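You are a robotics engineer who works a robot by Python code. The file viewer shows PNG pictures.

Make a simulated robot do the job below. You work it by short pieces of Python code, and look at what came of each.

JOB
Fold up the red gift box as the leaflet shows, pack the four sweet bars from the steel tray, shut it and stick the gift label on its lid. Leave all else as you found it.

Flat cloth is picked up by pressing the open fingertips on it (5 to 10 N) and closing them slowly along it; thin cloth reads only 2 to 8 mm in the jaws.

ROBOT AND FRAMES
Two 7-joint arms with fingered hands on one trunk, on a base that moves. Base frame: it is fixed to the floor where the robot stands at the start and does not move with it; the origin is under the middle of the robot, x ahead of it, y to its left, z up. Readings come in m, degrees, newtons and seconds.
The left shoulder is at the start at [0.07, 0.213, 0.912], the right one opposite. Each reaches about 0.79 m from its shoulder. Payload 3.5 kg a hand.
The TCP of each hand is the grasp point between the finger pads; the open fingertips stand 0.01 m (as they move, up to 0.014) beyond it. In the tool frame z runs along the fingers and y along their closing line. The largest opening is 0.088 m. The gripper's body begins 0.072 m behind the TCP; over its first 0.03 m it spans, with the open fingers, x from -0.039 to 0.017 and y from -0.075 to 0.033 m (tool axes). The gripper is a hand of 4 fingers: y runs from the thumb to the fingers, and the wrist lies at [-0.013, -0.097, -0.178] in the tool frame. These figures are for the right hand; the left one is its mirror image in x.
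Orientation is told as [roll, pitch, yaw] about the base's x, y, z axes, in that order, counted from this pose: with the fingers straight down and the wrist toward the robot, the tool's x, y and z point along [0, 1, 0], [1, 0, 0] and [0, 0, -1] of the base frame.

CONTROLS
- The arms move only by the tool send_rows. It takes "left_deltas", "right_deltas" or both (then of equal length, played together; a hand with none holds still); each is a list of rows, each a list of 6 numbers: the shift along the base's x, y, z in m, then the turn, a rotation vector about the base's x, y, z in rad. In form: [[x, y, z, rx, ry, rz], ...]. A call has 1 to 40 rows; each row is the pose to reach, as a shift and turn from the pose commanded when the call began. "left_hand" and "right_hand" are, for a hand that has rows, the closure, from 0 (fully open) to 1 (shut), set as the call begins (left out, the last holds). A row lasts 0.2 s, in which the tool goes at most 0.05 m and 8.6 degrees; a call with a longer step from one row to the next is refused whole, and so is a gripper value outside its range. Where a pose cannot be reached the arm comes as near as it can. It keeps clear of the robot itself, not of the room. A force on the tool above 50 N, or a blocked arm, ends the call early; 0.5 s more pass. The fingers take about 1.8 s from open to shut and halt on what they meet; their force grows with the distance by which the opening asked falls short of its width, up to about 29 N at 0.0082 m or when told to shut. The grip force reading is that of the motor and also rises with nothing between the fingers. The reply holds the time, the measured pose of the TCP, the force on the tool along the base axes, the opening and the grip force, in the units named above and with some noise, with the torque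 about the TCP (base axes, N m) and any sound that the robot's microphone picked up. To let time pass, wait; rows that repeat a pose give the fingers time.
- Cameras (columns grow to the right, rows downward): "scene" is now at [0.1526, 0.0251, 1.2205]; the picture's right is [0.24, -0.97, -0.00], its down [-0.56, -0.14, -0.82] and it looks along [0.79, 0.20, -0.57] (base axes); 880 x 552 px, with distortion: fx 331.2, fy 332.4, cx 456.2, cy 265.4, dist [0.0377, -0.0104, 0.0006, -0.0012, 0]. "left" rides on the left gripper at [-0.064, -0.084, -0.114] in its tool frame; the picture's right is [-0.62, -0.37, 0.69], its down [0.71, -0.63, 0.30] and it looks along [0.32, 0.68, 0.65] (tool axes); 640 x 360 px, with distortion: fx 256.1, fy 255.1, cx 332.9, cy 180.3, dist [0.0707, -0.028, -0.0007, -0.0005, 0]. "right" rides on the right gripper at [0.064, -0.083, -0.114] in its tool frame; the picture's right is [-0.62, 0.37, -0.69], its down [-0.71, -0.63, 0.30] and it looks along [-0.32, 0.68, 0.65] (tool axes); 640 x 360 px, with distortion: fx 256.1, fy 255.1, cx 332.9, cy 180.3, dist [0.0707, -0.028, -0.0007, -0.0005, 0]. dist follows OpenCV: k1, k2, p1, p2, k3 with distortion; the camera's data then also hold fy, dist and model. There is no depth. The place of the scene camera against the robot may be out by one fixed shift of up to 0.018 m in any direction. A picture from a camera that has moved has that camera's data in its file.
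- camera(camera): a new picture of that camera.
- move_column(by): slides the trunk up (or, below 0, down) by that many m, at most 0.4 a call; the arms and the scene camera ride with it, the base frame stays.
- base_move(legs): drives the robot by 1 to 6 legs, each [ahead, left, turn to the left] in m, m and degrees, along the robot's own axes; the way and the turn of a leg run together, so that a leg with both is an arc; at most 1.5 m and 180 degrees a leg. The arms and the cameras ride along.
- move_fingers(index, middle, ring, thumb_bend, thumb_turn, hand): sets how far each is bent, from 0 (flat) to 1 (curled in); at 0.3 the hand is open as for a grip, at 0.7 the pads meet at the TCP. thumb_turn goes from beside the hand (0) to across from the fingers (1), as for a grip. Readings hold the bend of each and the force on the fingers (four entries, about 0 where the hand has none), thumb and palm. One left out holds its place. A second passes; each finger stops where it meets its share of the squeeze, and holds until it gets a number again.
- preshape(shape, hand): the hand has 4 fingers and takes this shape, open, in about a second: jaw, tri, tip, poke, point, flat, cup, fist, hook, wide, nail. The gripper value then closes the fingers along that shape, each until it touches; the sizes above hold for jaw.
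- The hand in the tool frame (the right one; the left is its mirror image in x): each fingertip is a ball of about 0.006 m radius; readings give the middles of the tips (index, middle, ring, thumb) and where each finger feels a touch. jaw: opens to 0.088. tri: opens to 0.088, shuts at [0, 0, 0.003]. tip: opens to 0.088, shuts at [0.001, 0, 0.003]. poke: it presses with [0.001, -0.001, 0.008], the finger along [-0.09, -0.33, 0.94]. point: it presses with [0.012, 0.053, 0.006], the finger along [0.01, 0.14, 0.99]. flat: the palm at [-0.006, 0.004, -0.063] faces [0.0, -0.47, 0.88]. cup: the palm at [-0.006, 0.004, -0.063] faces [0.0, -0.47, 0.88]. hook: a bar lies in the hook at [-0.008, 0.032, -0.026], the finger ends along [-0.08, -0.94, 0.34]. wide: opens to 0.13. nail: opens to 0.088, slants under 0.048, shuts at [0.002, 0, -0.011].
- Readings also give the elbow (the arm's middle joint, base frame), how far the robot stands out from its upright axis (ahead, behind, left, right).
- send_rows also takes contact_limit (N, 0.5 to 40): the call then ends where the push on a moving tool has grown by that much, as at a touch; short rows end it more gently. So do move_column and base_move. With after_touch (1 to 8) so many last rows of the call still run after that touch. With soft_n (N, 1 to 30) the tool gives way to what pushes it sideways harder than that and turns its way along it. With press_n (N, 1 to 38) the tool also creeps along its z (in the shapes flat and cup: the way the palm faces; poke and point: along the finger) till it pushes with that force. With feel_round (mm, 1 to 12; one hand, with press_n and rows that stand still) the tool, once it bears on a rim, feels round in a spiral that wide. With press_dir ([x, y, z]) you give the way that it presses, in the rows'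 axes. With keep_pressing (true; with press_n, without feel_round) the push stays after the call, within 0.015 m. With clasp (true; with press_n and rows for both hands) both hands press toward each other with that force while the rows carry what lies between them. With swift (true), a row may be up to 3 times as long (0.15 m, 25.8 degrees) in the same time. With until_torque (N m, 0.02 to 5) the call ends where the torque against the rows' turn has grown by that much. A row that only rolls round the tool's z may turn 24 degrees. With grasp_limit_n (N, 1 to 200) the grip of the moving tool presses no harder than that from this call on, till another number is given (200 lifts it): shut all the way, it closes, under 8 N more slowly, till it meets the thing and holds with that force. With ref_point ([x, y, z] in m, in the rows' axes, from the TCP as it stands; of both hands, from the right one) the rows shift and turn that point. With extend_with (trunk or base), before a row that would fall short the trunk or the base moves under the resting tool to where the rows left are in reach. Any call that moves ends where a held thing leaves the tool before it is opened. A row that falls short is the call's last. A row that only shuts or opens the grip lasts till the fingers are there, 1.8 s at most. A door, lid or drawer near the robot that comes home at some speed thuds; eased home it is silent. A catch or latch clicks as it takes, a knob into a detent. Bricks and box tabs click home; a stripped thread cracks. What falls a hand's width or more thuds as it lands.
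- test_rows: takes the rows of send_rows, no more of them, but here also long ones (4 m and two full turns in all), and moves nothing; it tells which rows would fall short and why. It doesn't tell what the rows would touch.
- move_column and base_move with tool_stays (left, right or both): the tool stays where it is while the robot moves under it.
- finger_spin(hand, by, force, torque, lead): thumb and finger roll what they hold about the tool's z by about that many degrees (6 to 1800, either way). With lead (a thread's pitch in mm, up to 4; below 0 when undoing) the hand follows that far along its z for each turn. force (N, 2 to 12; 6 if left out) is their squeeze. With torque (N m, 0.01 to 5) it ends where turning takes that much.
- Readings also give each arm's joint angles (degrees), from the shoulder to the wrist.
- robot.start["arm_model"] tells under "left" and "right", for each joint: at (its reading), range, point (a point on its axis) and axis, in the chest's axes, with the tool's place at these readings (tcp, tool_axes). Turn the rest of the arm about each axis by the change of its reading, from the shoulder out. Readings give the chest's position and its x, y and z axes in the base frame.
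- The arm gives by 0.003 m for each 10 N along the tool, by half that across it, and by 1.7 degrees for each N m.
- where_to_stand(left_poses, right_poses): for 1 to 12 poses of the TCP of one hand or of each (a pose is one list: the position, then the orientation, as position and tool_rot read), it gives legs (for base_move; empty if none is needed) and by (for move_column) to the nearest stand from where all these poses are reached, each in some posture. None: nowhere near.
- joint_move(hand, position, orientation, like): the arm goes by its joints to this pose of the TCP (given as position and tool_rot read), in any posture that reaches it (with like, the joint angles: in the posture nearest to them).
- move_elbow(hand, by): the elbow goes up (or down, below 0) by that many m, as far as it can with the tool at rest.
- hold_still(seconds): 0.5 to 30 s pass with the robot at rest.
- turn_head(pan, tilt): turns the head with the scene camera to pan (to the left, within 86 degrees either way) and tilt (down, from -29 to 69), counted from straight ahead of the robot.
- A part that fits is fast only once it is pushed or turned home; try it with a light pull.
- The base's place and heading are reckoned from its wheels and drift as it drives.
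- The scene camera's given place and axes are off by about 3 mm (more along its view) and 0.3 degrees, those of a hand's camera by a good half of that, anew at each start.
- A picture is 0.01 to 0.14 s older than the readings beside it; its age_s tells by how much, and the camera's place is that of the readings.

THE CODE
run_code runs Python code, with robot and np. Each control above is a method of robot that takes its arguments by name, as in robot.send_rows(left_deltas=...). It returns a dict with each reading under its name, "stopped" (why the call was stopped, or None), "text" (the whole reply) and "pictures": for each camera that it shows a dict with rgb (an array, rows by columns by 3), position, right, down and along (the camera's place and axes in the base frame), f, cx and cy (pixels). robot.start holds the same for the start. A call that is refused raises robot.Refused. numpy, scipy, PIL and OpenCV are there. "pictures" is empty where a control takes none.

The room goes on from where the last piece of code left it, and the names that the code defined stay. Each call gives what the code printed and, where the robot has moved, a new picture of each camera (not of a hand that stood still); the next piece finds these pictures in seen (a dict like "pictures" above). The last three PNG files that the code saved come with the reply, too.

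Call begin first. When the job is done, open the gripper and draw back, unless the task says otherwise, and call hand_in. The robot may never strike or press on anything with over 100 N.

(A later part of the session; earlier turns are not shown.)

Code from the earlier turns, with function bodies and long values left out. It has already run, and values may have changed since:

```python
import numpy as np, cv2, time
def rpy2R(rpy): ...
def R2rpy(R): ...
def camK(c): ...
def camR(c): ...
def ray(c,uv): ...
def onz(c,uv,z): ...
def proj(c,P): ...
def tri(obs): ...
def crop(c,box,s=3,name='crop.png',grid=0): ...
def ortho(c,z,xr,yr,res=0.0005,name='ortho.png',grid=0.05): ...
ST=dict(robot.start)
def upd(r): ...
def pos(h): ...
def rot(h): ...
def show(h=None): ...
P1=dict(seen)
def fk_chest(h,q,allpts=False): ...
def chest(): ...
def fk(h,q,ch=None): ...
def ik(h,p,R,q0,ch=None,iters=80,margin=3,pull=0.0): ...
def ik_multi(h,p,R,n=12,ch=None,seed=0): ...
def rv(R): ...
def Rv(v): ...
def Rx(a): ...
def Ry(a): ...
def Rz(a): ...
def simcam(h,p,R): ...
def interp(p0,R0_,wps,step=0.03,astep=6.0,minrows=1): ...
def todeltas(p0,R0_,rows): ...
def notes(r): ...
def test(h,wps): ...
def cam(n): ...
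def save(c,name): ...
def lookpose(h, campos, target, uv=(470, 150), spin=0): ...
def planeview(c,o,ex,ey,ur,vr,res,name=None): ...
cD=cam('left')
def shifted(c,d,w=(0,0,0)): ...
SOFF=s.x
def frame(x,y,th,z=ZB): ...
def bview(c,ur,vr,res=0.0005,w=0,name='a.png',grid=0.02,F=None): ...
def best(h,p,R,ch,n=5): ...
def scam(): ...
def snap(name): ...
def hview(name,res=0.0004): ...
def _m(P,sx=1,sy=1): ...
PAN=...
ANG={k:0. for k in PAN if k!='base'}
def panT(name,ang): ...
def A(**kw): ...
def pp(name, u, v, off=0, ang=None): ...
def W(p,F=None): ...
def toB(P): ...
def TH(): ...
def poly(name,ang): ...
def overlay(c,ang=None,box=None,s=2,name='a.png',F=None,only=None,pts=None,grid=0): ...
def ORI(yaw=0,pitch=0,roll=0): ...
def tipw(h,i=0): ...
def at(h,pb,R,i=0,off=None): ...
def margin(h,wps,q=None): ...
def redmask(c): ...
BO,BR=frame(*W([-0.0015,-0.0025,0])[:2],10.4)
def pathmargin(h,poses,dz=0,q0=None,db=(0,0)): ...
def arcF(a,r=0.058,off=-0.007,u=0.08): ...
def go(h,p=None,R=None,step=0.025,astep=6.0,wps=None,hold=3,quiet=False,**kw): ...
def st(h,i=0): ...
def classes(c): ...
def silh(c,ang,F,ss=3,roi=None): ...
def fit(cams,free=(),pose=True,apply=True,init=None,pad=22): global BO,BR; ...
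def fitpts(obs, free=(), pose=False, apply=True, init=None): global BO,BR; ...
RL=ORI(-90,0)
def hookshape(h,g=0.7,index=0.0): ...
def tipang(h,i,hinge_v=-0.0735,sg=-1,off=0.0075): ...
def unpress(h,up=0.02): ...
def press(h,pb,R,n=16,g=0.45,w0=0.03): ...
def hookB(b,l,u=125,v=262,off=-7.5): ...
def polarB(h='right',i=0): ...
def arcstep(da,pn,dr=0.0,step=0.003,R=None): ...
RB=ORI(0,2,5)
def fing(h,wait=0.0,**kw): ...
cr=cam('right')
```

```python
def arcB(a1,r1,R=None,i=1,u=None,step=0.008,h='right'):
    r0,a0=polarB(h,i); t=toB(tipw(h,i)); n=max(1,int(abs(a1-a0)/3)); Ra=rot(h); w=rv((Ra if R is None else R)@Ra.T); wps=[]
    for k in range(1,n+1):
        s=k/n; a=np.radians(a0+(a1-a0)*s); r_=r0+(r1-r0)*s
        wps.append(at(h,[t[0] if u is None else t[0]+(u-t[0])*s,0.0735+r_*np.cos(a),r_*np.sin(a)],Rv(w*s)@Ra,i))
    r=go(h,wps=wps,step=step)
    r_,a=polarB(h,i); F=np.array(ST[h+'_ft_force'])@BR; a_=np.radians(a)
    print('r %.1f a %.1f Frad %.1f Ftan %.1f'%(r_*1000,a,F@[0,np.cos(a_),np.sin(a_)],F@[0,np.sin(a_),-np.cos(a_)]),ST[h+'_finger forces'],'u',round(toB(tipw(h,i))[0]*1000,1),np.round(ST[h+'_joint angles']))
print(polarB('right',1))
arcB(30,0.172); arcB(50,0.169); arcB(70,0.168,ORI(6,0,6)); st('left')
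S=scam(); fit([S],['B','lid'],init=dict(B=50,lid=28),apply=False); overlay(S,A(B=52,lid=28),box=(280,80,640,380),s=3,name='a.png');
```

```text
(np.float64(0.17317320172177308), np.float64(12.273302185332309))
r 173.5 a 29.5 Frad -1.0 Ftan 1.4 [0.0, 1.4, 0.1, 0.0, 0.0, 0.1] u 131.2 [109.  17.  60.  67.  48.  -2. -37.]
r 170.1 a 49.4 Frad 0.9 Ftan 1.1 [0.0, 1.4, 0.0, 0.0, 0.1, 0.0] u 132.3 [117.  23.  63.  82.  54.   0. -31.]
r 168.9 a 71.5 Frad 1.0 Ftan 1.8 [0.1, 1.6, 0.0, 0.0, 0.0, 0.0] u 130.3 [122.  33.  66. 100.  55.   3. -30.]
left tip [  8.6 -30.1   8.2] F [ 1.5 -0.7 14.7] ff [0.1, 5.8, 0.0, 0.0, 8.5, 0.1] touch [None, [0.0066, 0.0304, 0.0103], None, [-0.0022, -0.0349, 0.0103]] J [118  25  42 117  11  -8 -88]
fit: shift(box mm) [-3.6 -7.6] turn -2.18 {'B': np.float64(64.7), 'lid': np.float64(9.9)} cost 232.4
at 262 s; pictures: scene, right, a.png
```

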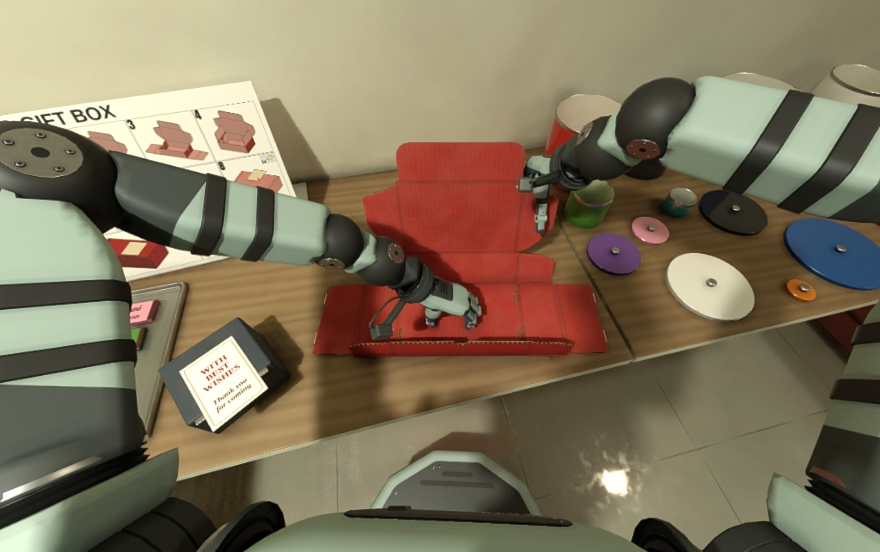

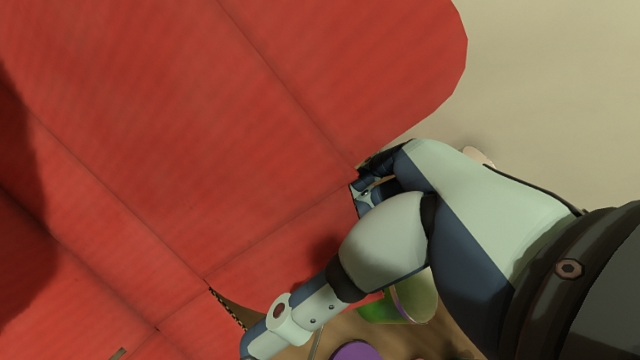

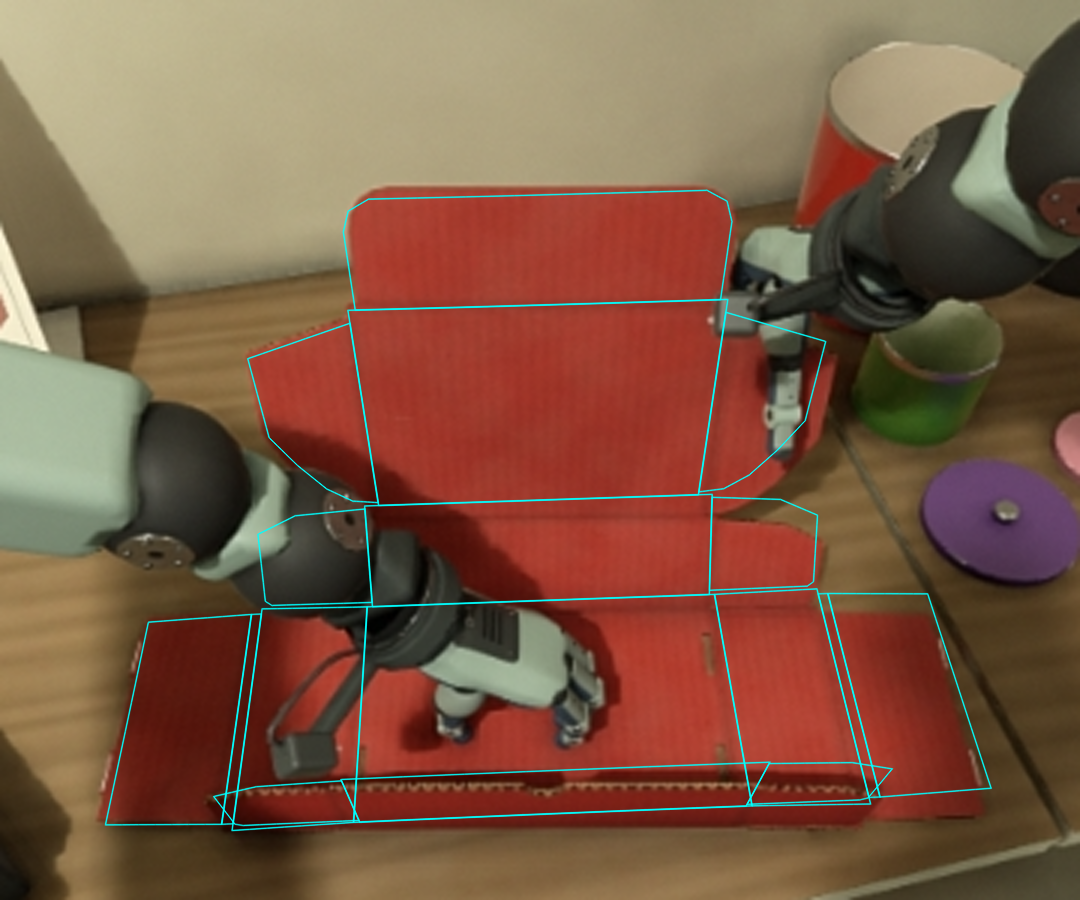

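```python
fit([S],['B','lid','WR'],init=dict(B=65,lid=10))
cr=cam('right'); fit([cr],['B','lid','WR'],pose=False,apply=False)
print(polarB('right',1))
arcB(85,0.171,ORI(15,0,6)); arcB(97,0.171,ORI(20,0,6)); st('left')
S=scam(); fit([S],['B','lid','WR'],init=dict(B=90,lid=10),apply=False)
for a in (85,72,62,54): arcB(a,0.172)
S=scam(); fit([S],['B','lid','WR'],init=dict(B=55,lid=0,WR=0)); overlay(S,box=(280,80,640,380),s=3,name='a.png');
```

```text
fit: shift(box mm) [-3.7 -7.8] turn -2.09 {'B': np.float64(63.0), 'lid': np.float64(11.5), 'WR': np.float64(7.0)} cost 228.1
fit: shift(box mm) [0. 0.] turn 0 {'B': np.float64(60.4), 'lid': np.float64(12.9), 'WR': np.float64(7.8)} cost 170.9
(np.float64(0.17324041952518343), np.float64(67.60366000595529))
r 172.7 a 86.1 Frad -0.1 Ftan 1.9 [0.0, 1.2, 0.0, 0.1, 0.0, 0.0] u 130.6 [127.  40.  67. 113.  55.   2. -30.]
r 163.1 a 94.4 Frad 1.0 Ftan 1.1 [0.1, 0.0, 0.9, 0.0, 0.0, 0.0] u 127.9 [127.  44.  69. 120.  55.   2. -32.]
left tip [ 12.2 -21.3   7. ] F [ 0.6 -1.4 13.2] ff [0.0, 6.0, 0.1, 0.0, 7.2, 0.0] touch [None, [0.0065, 0.0301, 0.0092], None, [-0.0036, -0.0337, 0.0099]] J [118  25  42 117  11  -8 -88]
fit: shift(box mm) [0.2 0.1] turn 0.02 {'B': np.float64(93.7), 'lid': np.float64(6.6), 'WR': np.float64(2.1)} cost 261.2
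r 177.9 a 87.5 Frad 0.3 Ftan 1.0 [0.1, 0.6, 0.1, 0.0, 0.2, 0.0] u 131.5 [126.  42.  68. 113.  54.  -1. -36.]
r 170.3 a 71.4 Frad 1.3 Ftan 0.2 [0.1, 0.2, 0.0, 0.0, 0.1, 0.1] u 128.2 [122.  37.  66. 102.  50.  -2. -42.]
r 172.4 a 62.0 Frad -0.3 Ftan 0.4 [0.1, 0.1, 0.0, 0.0, 0.1, 0.0] u 128.3 [119.  34.  66.  94.  48.  -3. -45.]
r 172.0 a 53.9 Frad -0.1 Ftan -0.5 [0.0, 0.0, 0.0, 0.1, 0.0, 0.0] u 128.9 [117.  32.  65.  89.  46.  -4. -48.]
fit: shift(box mm) [-0.3 -0. ] turn -0.02 {'B': np.float64(55.4), 'lid': np.float64(4.8), 'WR': np.float64(7.7)} cost 263.4
at 278 s; pictures: scene, right, a.png
```

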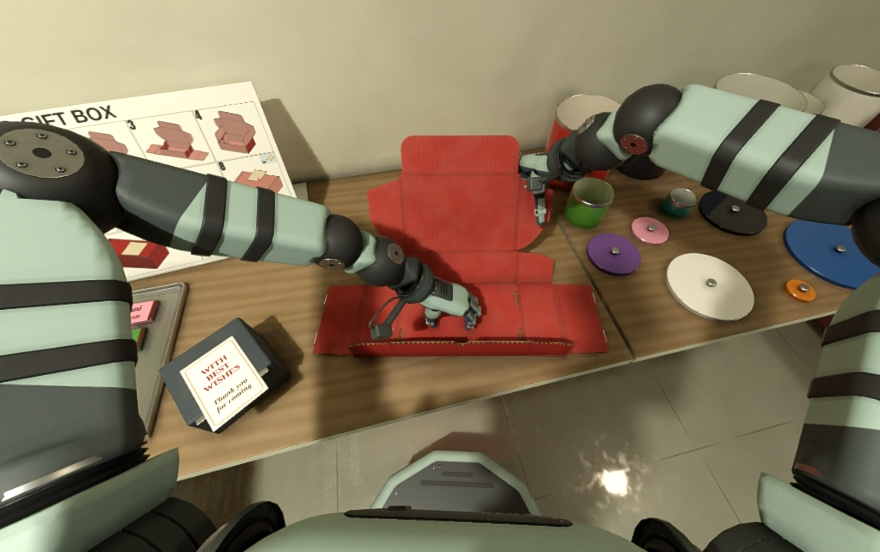

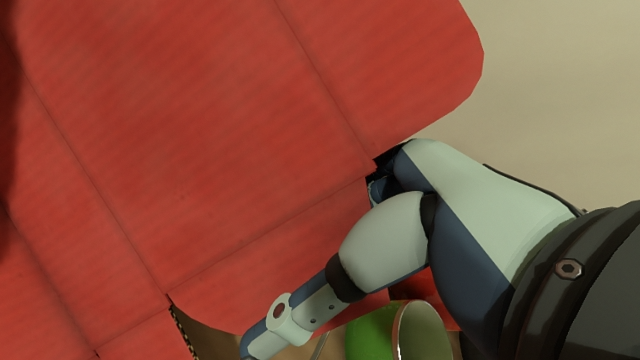

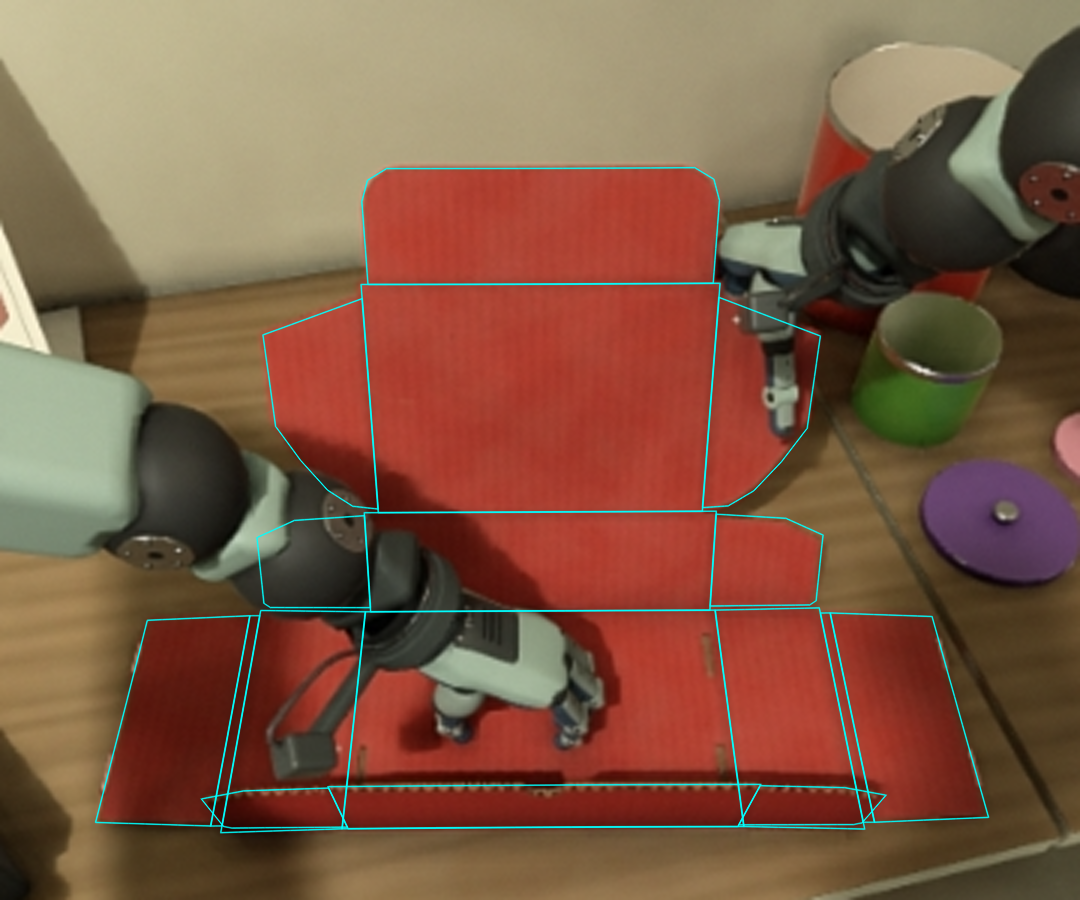

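```python
Sx=shifted(P1['scene'],SOFF)
LC=[tri([(Sx,a),(cD,b)]) for a,b in (((365.5,325),(420,131)),((325.5,344),(421,226)),((399,361),(609,62)),((355,385),(623,260)))]
for x in LC: print(x,toB(x[0]))
moff=np.array(ST['right_fingertips'][1])
def hk(a,r=0.172): return [0.13,0.0735+r*np.cos(np.radians(a)),r*np.sin(np.radians(a))]
for db,dz in ((0,0),(-0.06,0),(-0.06,0.06),(-0.1,0)):
  for pitch in (0,15,30):
    print(db,dz,pitch,[(yaw,pathmargin('right',[at('right',hk(a),ORI(yaw,pitch,6),off=moff) for a in (100,120,138)],dz,None,(db,0))[0]) for yaw in (10,25,40,55)])
```

```text
(array([0.5557, 0.3367, 0.8399]), [0.0009, 0.0009]) [-0.3535 -0.0624  0.0769]
(array([0.4921, 0.3757, 0.8405]), [0.0014, 0.0014]) [-0.4058 -0.1156  0.0775]
(array([0.5056, 0.246 , 0.8257]), [0.0005, 0.0005]) [-0.2764 -0.1316  0.0627]
(array([0.4351, 0.2831, 0.8356]), [0.0012, 0.0012]) [-0.3284 -0.192   0.0726]
0 0 0 [(10, -1), (25, -1), (40, -1), (55, -1)]
0 0 15 [(10, -1), (25, 8), (40, 10), (55, 13)]
0 0 30 [(10, 11), (25, 14), (40, 16), (55, 19)]
-0.06 0 0 [(10, 9), (25, 11), (40, 15), (55, 20)]
-0.06 0 15 [(10, 19), (25, 23), (40, 25), (55, 28)]
-0.06 0 30 [(10, 12), (25, 14), (40, 17), (55, 20)]
-0.06 0.06 0 [(10, 10), (25, 12), (40, 16), (55, 21)]
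-0.06 0.06 15 [(10, 21), (25, 23), (40, 25), (55, 28)]
-0.06 0.06 30 [(10, 17), (25, 20), (40, 22), (55, 25)]
-0.1 0 0 [(10, 19), (25, 21), (40, 25), (55, 30)]
-0.1 0 15 [(10, 20), (25, 25), (40, 28), (55, 31)]
-0.1 0 30 [(10, 11), (25, 13), (40, 15), (55, 18)]
at 278 s; pictures: none, as the robot has not moved
```

```python
unpress('left',0.03)
r=go('left',wps=[(W([-0.06,-0.005,0.05]),RL),(W([-0.22,-0.005,0.045]),RL)])
r=upd(robot.base_move(legs=[[-0.06,0,0]],tool_stays='both')); print(notes(r),ST['robot x, y, heading'])
S=scam(); fit([S],['B','lid','WR'])
press('left',[-0.22,-0.005],RL,16)
print(polarB('right',1)); S=scam(); overlay(S,box=(280,80,640,380),s=3,name='a.png');
```

```text
[] [0.2343, -0.0844, 10.5]
fit: shift(box mm) [-0.9  0.7] turn -0.12 {'B': np.float64(61.5), 'lid': np.float64(-7.1), 'WR': np.float64(9.5)} cost 189.6
left tip [-190.8  -10.2    6.3] F [-1.2 -1.3 15.9] ff [1.8, 6.1, 0.1, 0.0, 8.0, 0.0] touch [[-0.008, 0.0318, 0.0099], [0.0056, 0.0298, 0.0101], None, [-0.004, -0.0365, 0.0088]] J [ 124   46   25  101   13  -36 -114]
(np.float64(0.1701971100520689), np.float64(53.68054782839165))
at 288 s; pictures: scene, left, a.png
```

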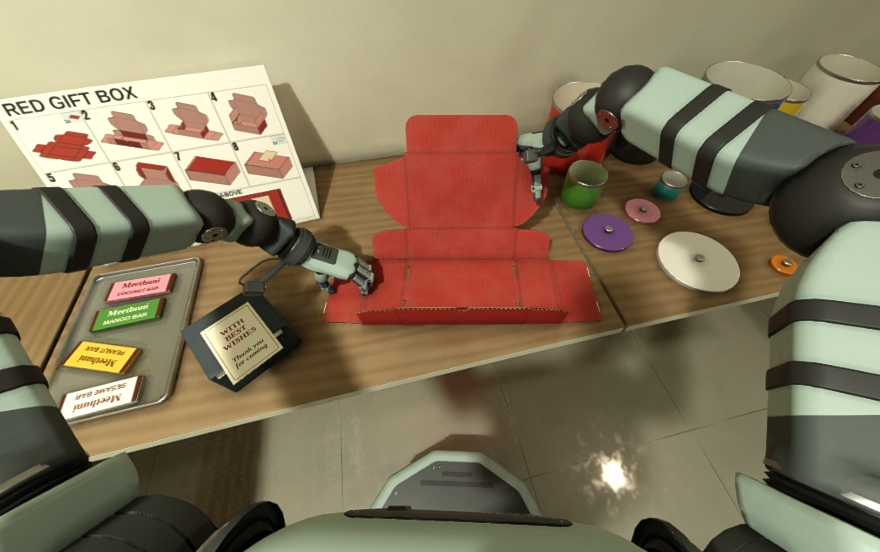

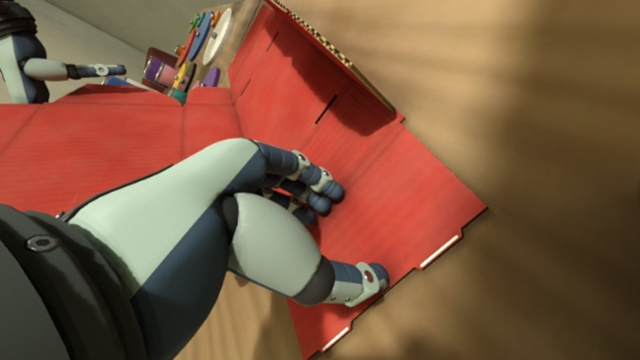

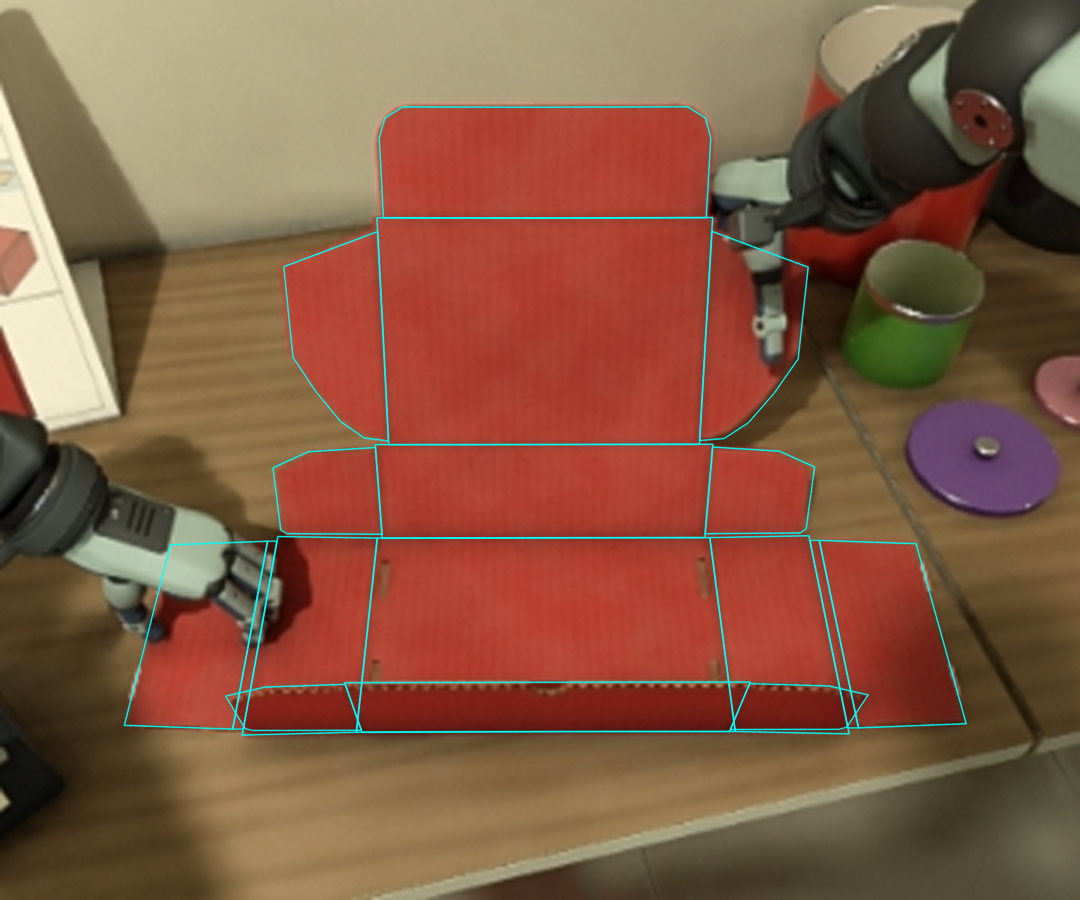

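```python
arcB(80,0.172,ORI(22,2,6)); arcB(105,0.172,ORI(25,8,6)); st('left')
cl=cam('left'); S=scam(); fit([S,cl],['B','lid','WR'],init=dict(B=100,lid=8),apply=False)
arcB(120,0.172,ORI(28,12,6)); arcB(130,0.172,ORI(30,14,6)); st('left')
cl=cam('left'); S=scam(); a,F=fit([S,cl],['B','lid','WR'],init=dict(B=126,lid=10),apply=False)
overlay(S,a,F=F,box=(280,80,640,380),s=3,name='a.png'); overlay(cl,a,F=F,name='b.png');
```

```text
r 176.6 a 80.0 Frad 0.0 Ftan 0.1 [0.1, 0.6, 0.1, 0.0, 0.0, 0.1] u 127.7 [122.  31.  64.  88.  49. -12. -48.]
r 168.6 a 104.7 Frad 0.1 Ftan 1.0 [0.1, 0.9, 0.0, 0.0, 0.0, 0.0] u 127.5 [126.  37.  65. 104.  54. -11. -42.]
left tip [-187.   -10.1    6.7] F [ 2.3 -0.6 14.9] ff [0.1, 6.4, 0.0, 0.1, 8.9, 0.1] touch [None, [0.0058, 0.0304, 0.0101], None, [-0.0036, -0.0342, 0.0096]] J [ 124   46   25  101   13  -36 -114]
fit: shift(box mm) [ 1.1 -0.5] turn -0.59 {'B': np.float64(81.2), 'lid': np.float64(35.0), 'WR': np.float64(37.0)} cost 666.2
r 172.5 a 120.2 Frad -0.2 Ftan 0.4 [0.0, 0.8, 0.0, 0.0, 0.0, 0.1] u 127.6 [127.  39.  66. 113.  57. -12. -40.]
r 172.1 a 129.7 Frad 1.2 Ftan 0.6 [0.0, 0.8, 0.0, 0.0, 0.0, 0.1] u 128.4 [126.  40.  65. 117.  56. -11. -39.]
left tip [-186.8   -9.8    6.5] F [ 1.1  1.  15. ] ff [0.7, 4.9, 0.0, 0.0, 10.5, 0.0] touch [[-0.0072, 0.0314, 0.01], [0.0052, 0.0305, 0.0103], None, [-0.003, -0.0349, 0.0092]] J [ 124   46   26  101   13  -36 -114]
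fit: shift(box mm) [ 0.9 -1.2] turn -0.67 {'B': np.float64(128.2), 'lid': np.float64(8.2), 'WR': np.float64(0.1)} cost 317.8
at 301 s; pictures: scene, right, a.png, b.png
```

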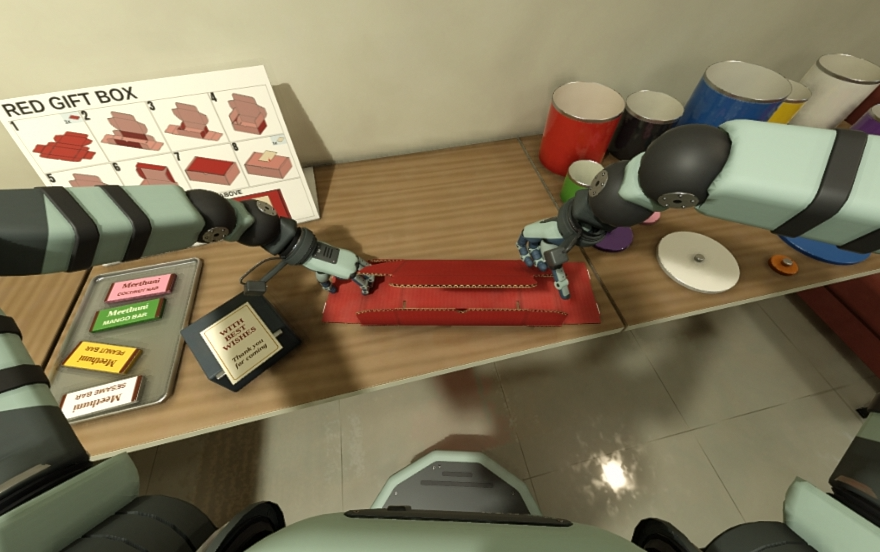

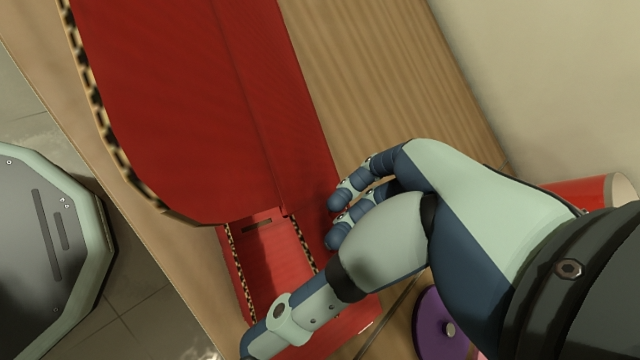

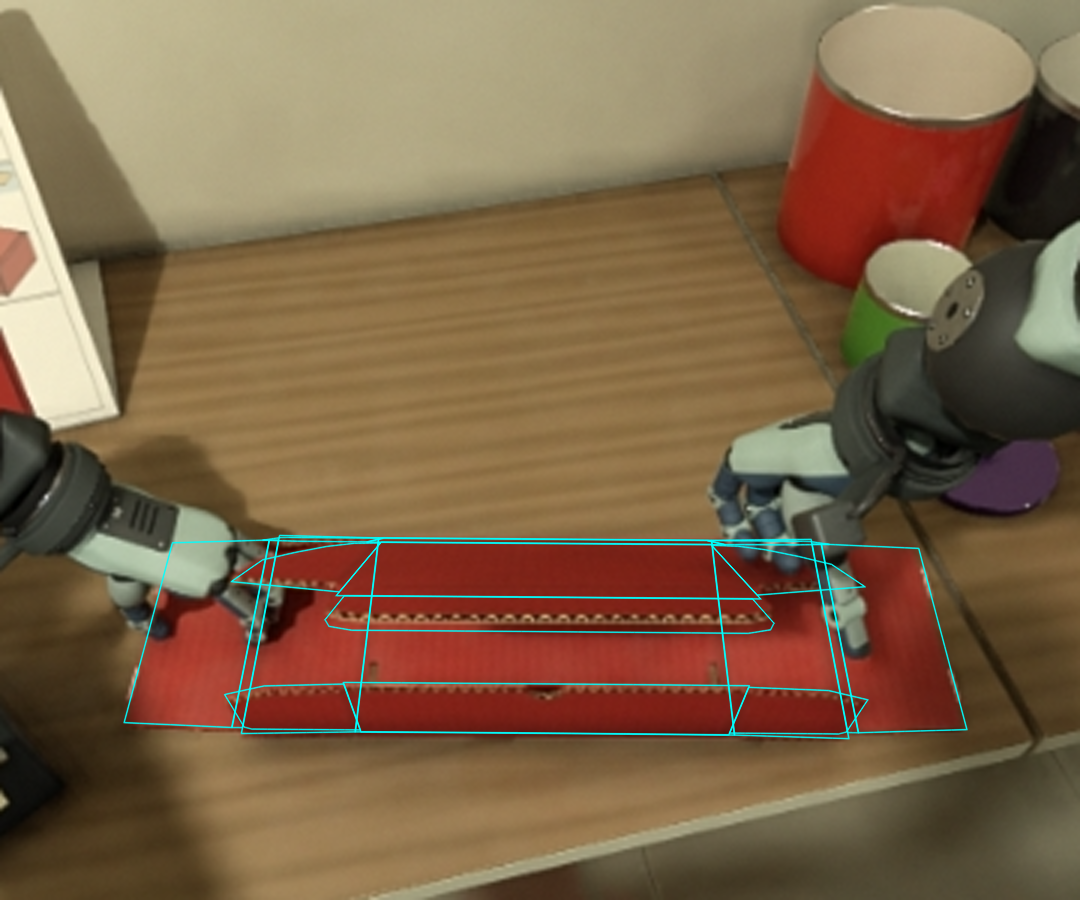

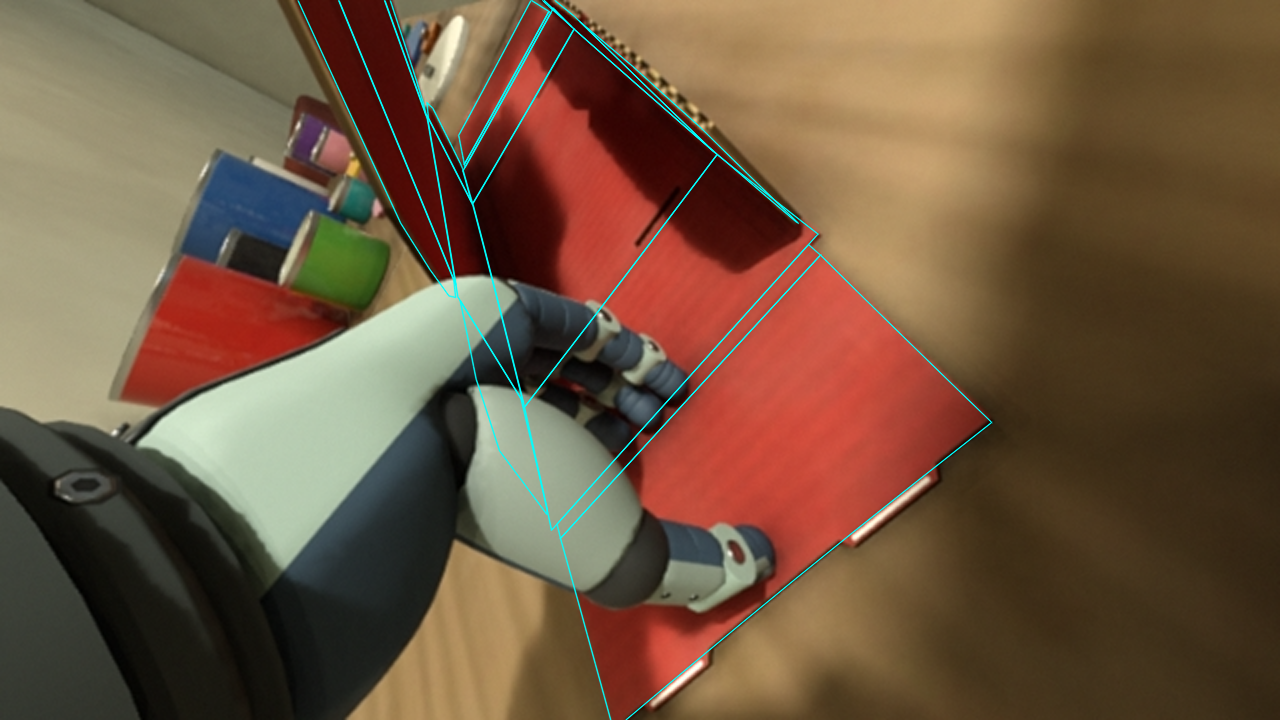

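```python
arcB(110,0.172,ORI(25,10,6)); arcB(100,0.172); arcB(94,0.172); arcB(88,0.172)
r=go('right',pos('right')+BR@[0.09,0.005,0.01],step=0.012)
cl=cam('left'); cr=cam('right'); S=scam(); a,F=fit([S,cl,cr],['B','lid','WR','F'],init=dict(B=90,lid=0,WR=0))
overlay(S,box=(280,80,640,380),s=3,name='a.png'); overlay(cl,name='b.png');overlay(cr,name='c.png');
```

```text
r 170.8 a 110.3 Frad 0.3 Ftan 0.6 [0.1, 0.3, 0.1, 0.0, 0.0, 0.0] u 127.6 [127.  37.  65. 107.  56. -12. -40.]
r 173.9 a 99.8 Frad 0.3 Ftan 0.2 [0.1, 0.1, 0.0, 0.0, 0.0, 0.0] u 127.3 [126.  33.  66.  98.  56. -15. -45.]
r 172.0 a 93.7 Frad -0.0 Ftan 0.3 [0.0, 0.2, 0.1, 0.0, 0.1, 0.1] u 128.8 [125.  31.  64.  92.  56. -17. -47.]
r 170.9 a 88.8 Frad 0.0 Ftan 0.1 [0.0, 0.0, 0.0, 0.0, 0.0, 0.0] u 128.2 [124.  28.  63.  87.  55. -19. -50.]
fit: shift(box mm) [0.3 0.8] turn -0.13 {'B': np.float64(96.1), 'lid': np.float64(-1.8), 'WR': np.float64(2.2), 'F': np.float64(87.8)} cost 751.8
at 312 s; pictures: scene, right, a.png, b.png, c.png
```

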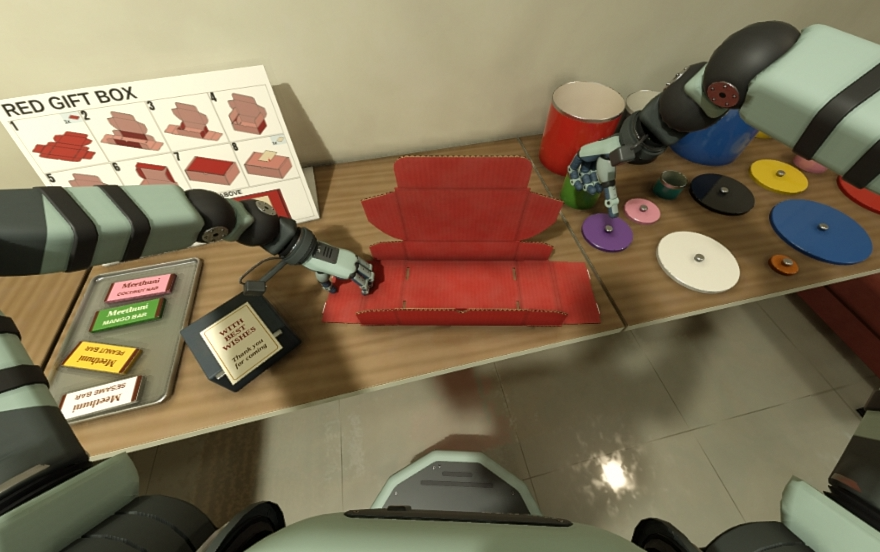

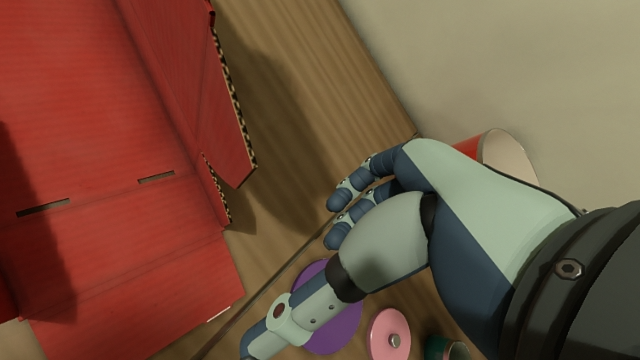

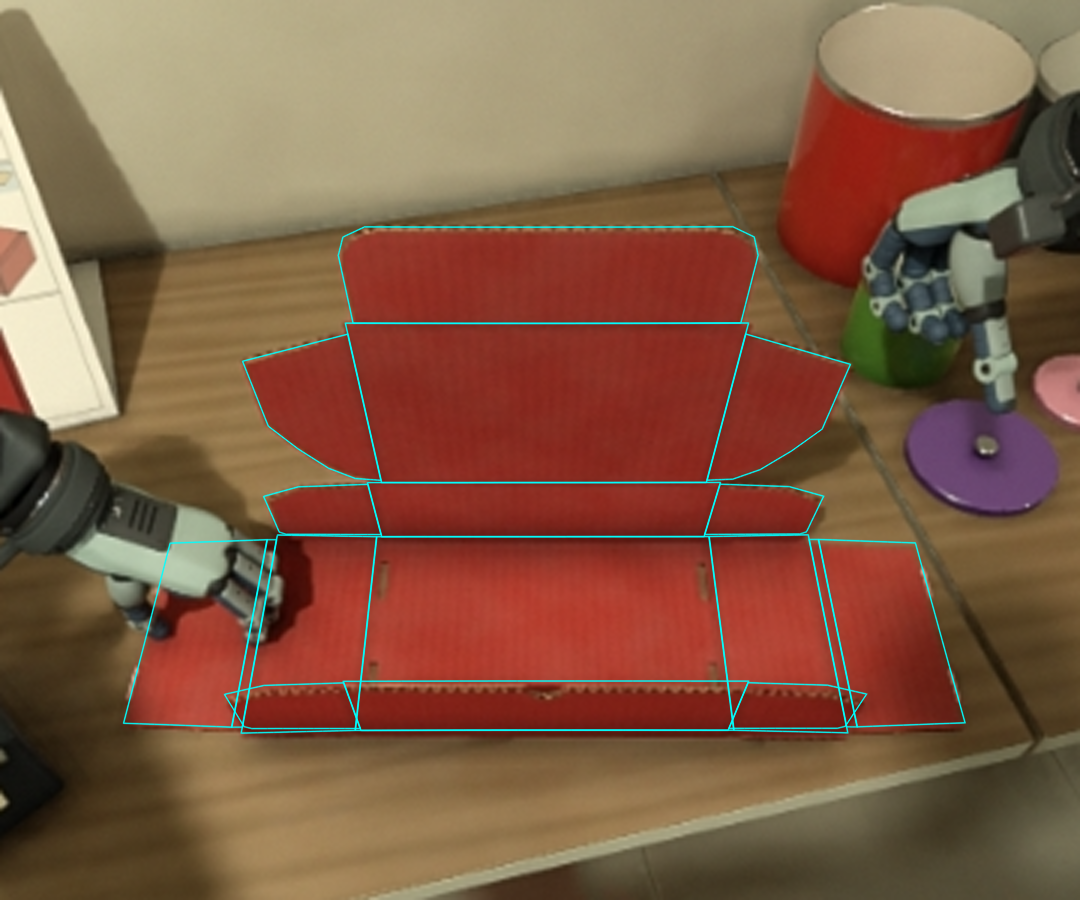

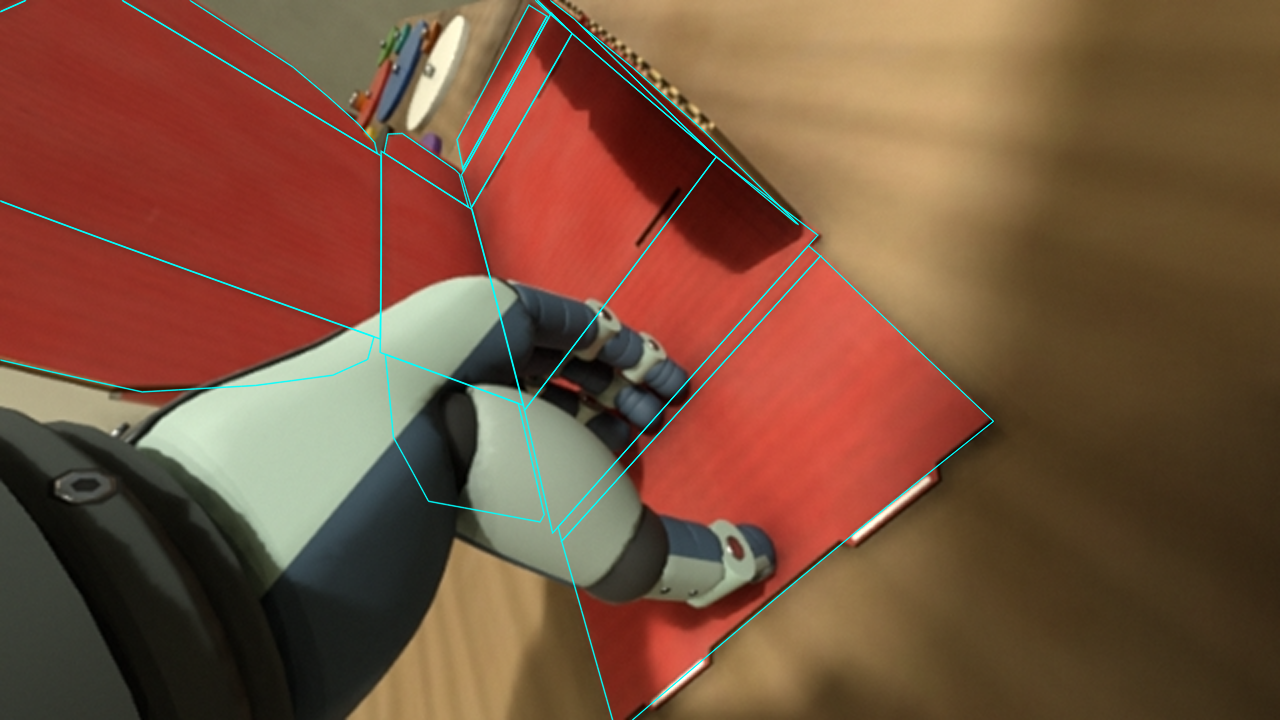

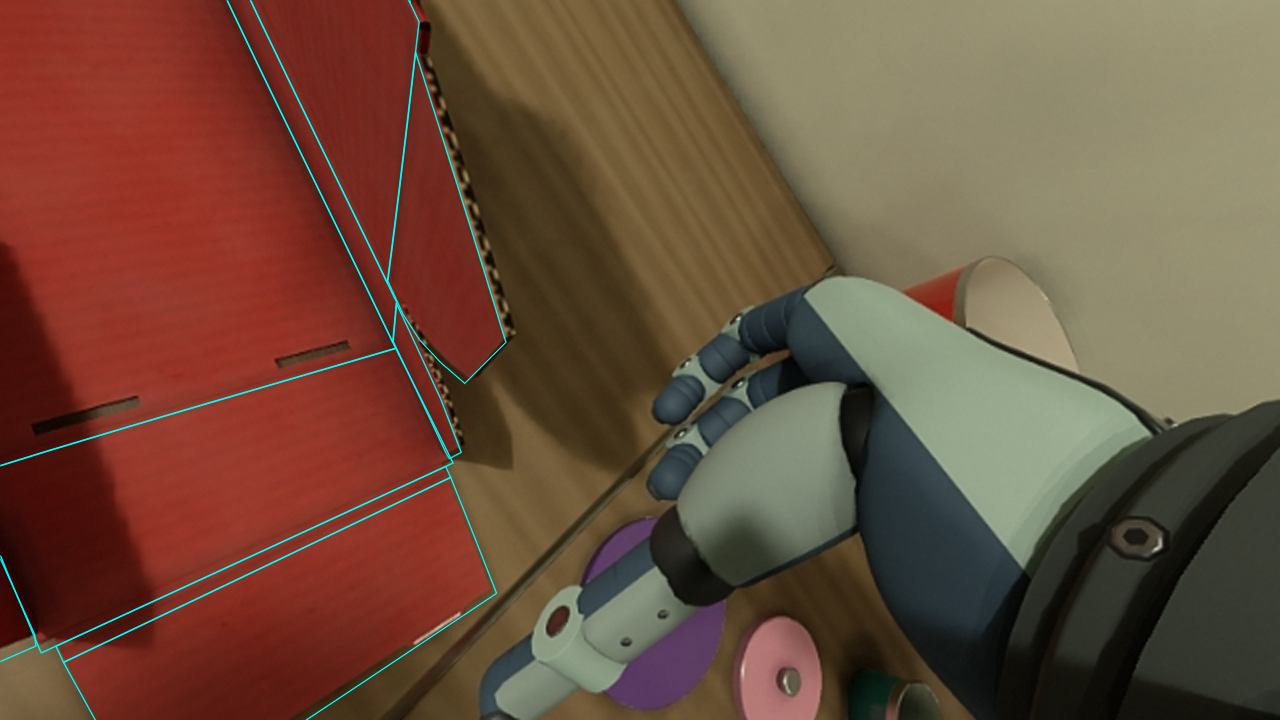

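```python
lib6=r'''
def _seg(a,b,ra,rb,n=4): return [np.r_[np.array(a)+(np.array(b)-np.array(a))*t,ra+(rb-ra)*t] for t in np.linspace(0,1,n)]
def handspheres(h,tips=None):
    tips=np.array(ST[h+'_fingertips'] if tips is None else tips,float)*1000
    if h=='left': tips=tips*[-1,1,1]
    S=[];L=[]
    def add(l,s): S.extend(s); L.extend([l]*len(s))
    for x in (7,-5,-18,-29): add('palm',_seg((x*0.5-6,-38,-101),(x,23,-70),17,10,5))
    add('flange',[np.array([-13,-52,-119,35.]),np.array([-13,-70,-143,30.])]); add('wrist',[np.array([-13,-97,-178,45.])])
    add('cam',[np.array([68,-92,-122,22.])]+_seg((15,-65,-120),(60,-88,-122),10,10))
    for i,(nm,m) in enumerate((('index',(10,23,-71)),('middle',(-6,28,-68)),('ring',(-21,27,-68)))):
        m=np.array(m,float); t=tips[i]; d=(t-m)[1:]; D=np.linalg.norm(d); l=np.array([40,22.5,15.])
        bs=np.radians(np.linspace(0,115,116)); E=l[0]+l[1]*np.exp(1j*bs)+l[2]*np.exp(1j*1.7*bs)
        k=np.argmin(np.abs(np.abs(E)-D)); dc=complex(d[0],d[1]); r_=dc/E[k]; 
        p1=l[0]*r_; p2=p1+l[1]*np.exp(1j*bs[k])*r_
        P1=np.array([m[0]+(t[0]-m[0])*.5,m[1]+p1.real,m[2]+p1.imag]); P2=np.array([m[0]+(t[0]-m[0])*.8,m[1]+p2.real,m[2]+p2.imag])
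        add(nm,_seg(m,P1,8,7.5,5)+_seg(P1,P2,7.5,6.5,4)[1:]); add(nm+'tip',_seg(P2,t,6.5,6,3)[1:])
    t=tips[3]; c=np.array([2,-28,-88.]); m=np.array([t[0]*0.5,-39,-45.]); d=t-m; D=min(np.linalg.norm(d),46.9); e=d/np.linalg.norm(d)
    a=(29**2-18**2+D*D)/(2*D); hh=np.sqrt(max(0,29**2-a*a)); n=np.array([0,-e[2],e[1]]); n/=np.linalg.norm(n); ip=m+a*e+hh*n
    add('thenar',_seg(c+[0,0,8],m-[0,0,12],15,13,3)); add('thumb',_seg(m,ip,10,8.5,4)); add('thumbtip',_seg(ip,t,8,6.5,4)[1:])
    S=np.array(S)/1000
    if h=='left': S[:,0]*=-1
    return S,np.array(L)
def pdist(Pb,name,ang):
    R,t=panT(name,ang); Q=(Pb-t)@R; pg=np.array(PAN[name][3])/1000.
    a=pg; b=np.roll(pg,-1,0); ab=b-a; q=Q[:,None,:2]-a
    s=np.clip((q*ab).sum(-1)/(ab*ab).sum(-1),0,1); d2=((q-s[...,None]*ab)**2).sum(-1).min(1)
    cr=ab[None,:,0]*q[...,1]-ab[None,:,1]*q[...,0]; ins=(cr>=0).all(1)|(cr<=0).all(1)
    d2=np.where(ins,0,d2); return np.sqrt(d2+(Q[:,2]+0.0015)**2)-0.0015
def clear(h,pose,ang=None,tips=None,thr=0.008,skip=(),other=None):
    ang=ang or ANG; S,L=handspheres(h,tips); p,R=pose; Pw=p+S[:,:3]@R.T; Pb=toB(Pw); out={}
    def rec(k,d):
        for l in set(L[d<thr]):
            if (l,k) in skip or l in skip or k in skip: continue
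            out[l+'-'+k]=round(float(d[L==l].min()*1000),1)
    for k in PAN: rec(k,pdist(Pb,k,ang)-S[:,3])
    rec('table',Pb[:,2]+0.003-S[:,3])
    for nm,(c,hs,Rm) in OBST.items():
        q=np.abs((Pw-c)@Rm)-hs; rec(nm,np.linalg.norm(np.maximum(q,0),axis=1)-S[:,3])
    o='left' if h=='right' else 'right'; S2,L2=handspheres(o); p2,R2=other or (pos(o),rot(o)); P2=p2+S2[:,:3]@R2.T
    rec('other',(np.linalg.norm(Pw[:,None]-P2[None],axis=2)-S2[None,:,3]).min(1)-S[:,3]-0.01)
    return out
OBST={'disp':(np.array([0.522,0.333,0.80]),np.array([0.075,0.062,0.042]),Rz(-33)),
      'greenpot':(np.array([1.0,-0.215,0.795]),np.array([0.045,0.045,0.04]),np.eye(3)),
      'redpot':(np.array([1.15,-0.18,0.83]),np.array([0.08,0.08,0.075]),np.eye(3))}
'''
open('lib6.py','w').write(lib6); exec(lib6)
ANG.update(B=95,lid=0,WR=0,F=87)
upd(robot.preshape(shape='poke',hand='right')); upd(robot.hold_still(seconds=1.5)); print(ST['right_fingertips'])
def earpose(h,name,a,R,x=57,hgt=44,off=-9):
    sx=1 if name[1]=='R' else -1; sy=1 if name[0]=='B' else -1
    return at(h,pp(name,sx*(113+x),sy*(73.5+hgt),off,A(**{name:a})),R,0)
for a,R in ((-8,ORI(85,-32,0)),(20,ORI(85,-30,0)),(50,ORI(80,-25,-5)),(90,ORI(70,-20,-8)),(127,ORI(60,-20,-8))):
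    P=earpose('right','BR',a,R); print(a,np.round(toB(P[0])*1000),clear('right',P,A(BR=max(a,0))),pathmargin('right',[P])[0])
for a,R in ((-8,ORI(75,-25,0)),(20,ORI(75,-25,0)),(50,ORI(75,-22,0)),(90,ORI(80,-20,0)),(127,ORI(85,-20,0))):
    P=earpose('right','FR',a,R); print(a,np.round(toB(P[0])*1000),clear('right',P,A(BR=90,FR=max(a,0))),pathmargin('right',[P])[0])
print(toB(ORI(90,0,-10)@[0,0,-1]+BO))
```

```text
[[0.0023, 0.0003, 0.0021], [-0.0085, -0.0033, -0.0389], [-0.021, -0.0056, -0.0466], [0.0049, -0.0026, -0.0341]]
-8 [170.  89.  47.] {'index-BR': 7.1, 'indextip-BR': 7.5} 51
20 [171.  61.  45.] {'index-BR': -0.8, 'indextip-BR': -0.4} 57
50 [158.  34.  42.] {'index-BR': -2.8, 'indextip-BR': -1.4, 'palm-WR': 3.7} 50
90 [124.  14.  41.] {'index-BR': -4.5, 'middle-BR': 6.5, 'indextip-BR': -2.3} 33
127 [88. 20. 42.] {'index-BR': -3.8, 'middle-BR': 5.1, 'ring-BR': 6.5, 'indextip-BR': -1.9} 28
-8 [170. -91.  45.] {'index-FR': 7.6, 'indextip-FR': 7.7} 22
20 [171. -63.  46.] {'index-FR': -0.9, 'indextip-FR': -0.5} 28
50 [158. -36.  48.] {'index-FR': -2.5, 'indextip-FR': -1.3} 32
90 [123. -17.  49.] {'index-FR': -3.7, 'indextip-FR': -1.8} 38
127 [ 87. -23.  48.] {'index-FR': -3.2, 'indextip-FR': -1.6} 38
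[-0.     -0.1736  0.9848]
at 315 s; pictures: scene, right
```

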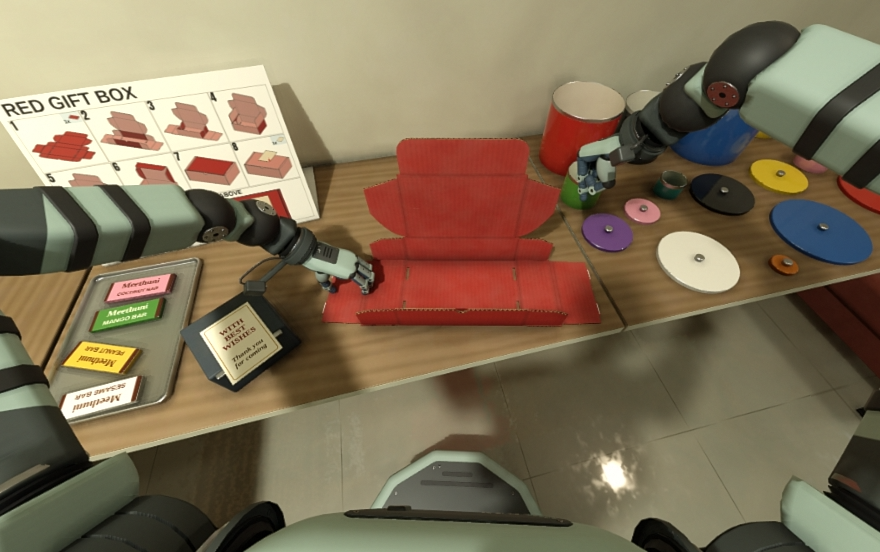

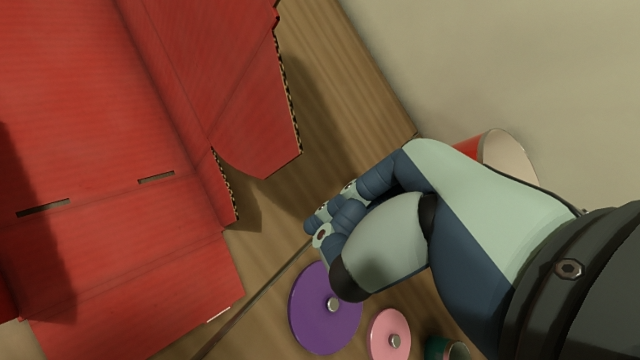

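```python
for k in range(4):
    cl=cam('left'); cr=cam('right'); S=scam(); print(ST['time_s']); a,F=fit([S,cr],['B','lid'],init=dict(B=90,lid=0,WR=0),pose=False,apply=False)
    upd(robot.hold_still(seconds=(5,10,20,0.5)[k]))
cl=cam('left'); cr=cam('right'); S=scam(); a,F=fit([S,cl,cr],['B','lid','F'],init=dict(B=88,lid=0,WR=0))
overlay(S,box=(280,80,640,380),s=3,name='a.png'); overlay(cl,name='b.png');overlay(cr,name='c.png');
```

```text
314.7
fit: shift(box mm) [0. 0.] turn 0 {'B': np.float64(87.9), 'lid': np.float64(-1.7)} cost 493.2
319.7
fit: shift(box mm) [0. 0.] turn 0 {'B': np.float64(87.8), 'lid': np.float64(-1.6)} cost 490.0
329.7
fit: shift(box mm) [0. 0.] turn 0 {'B': np.float64(87.9), 'lid': np.float64(-1.8)} cost 494.8
349.7
fit: shift(box mm) [0. 0.] turn 0 {'B': np.float64(88.7), 'lid': np.float64(-2.8)} cost 478.7
fit: shift(box mm) [-0.4  0.2] turn -0.46 {'B': np.float64(88.1), 'lid': np.float64(-2.5), 'F': np.float64(88.6)} cost 728.1
at 350 s; pictures: scene, a.png, b.png, c.png
```

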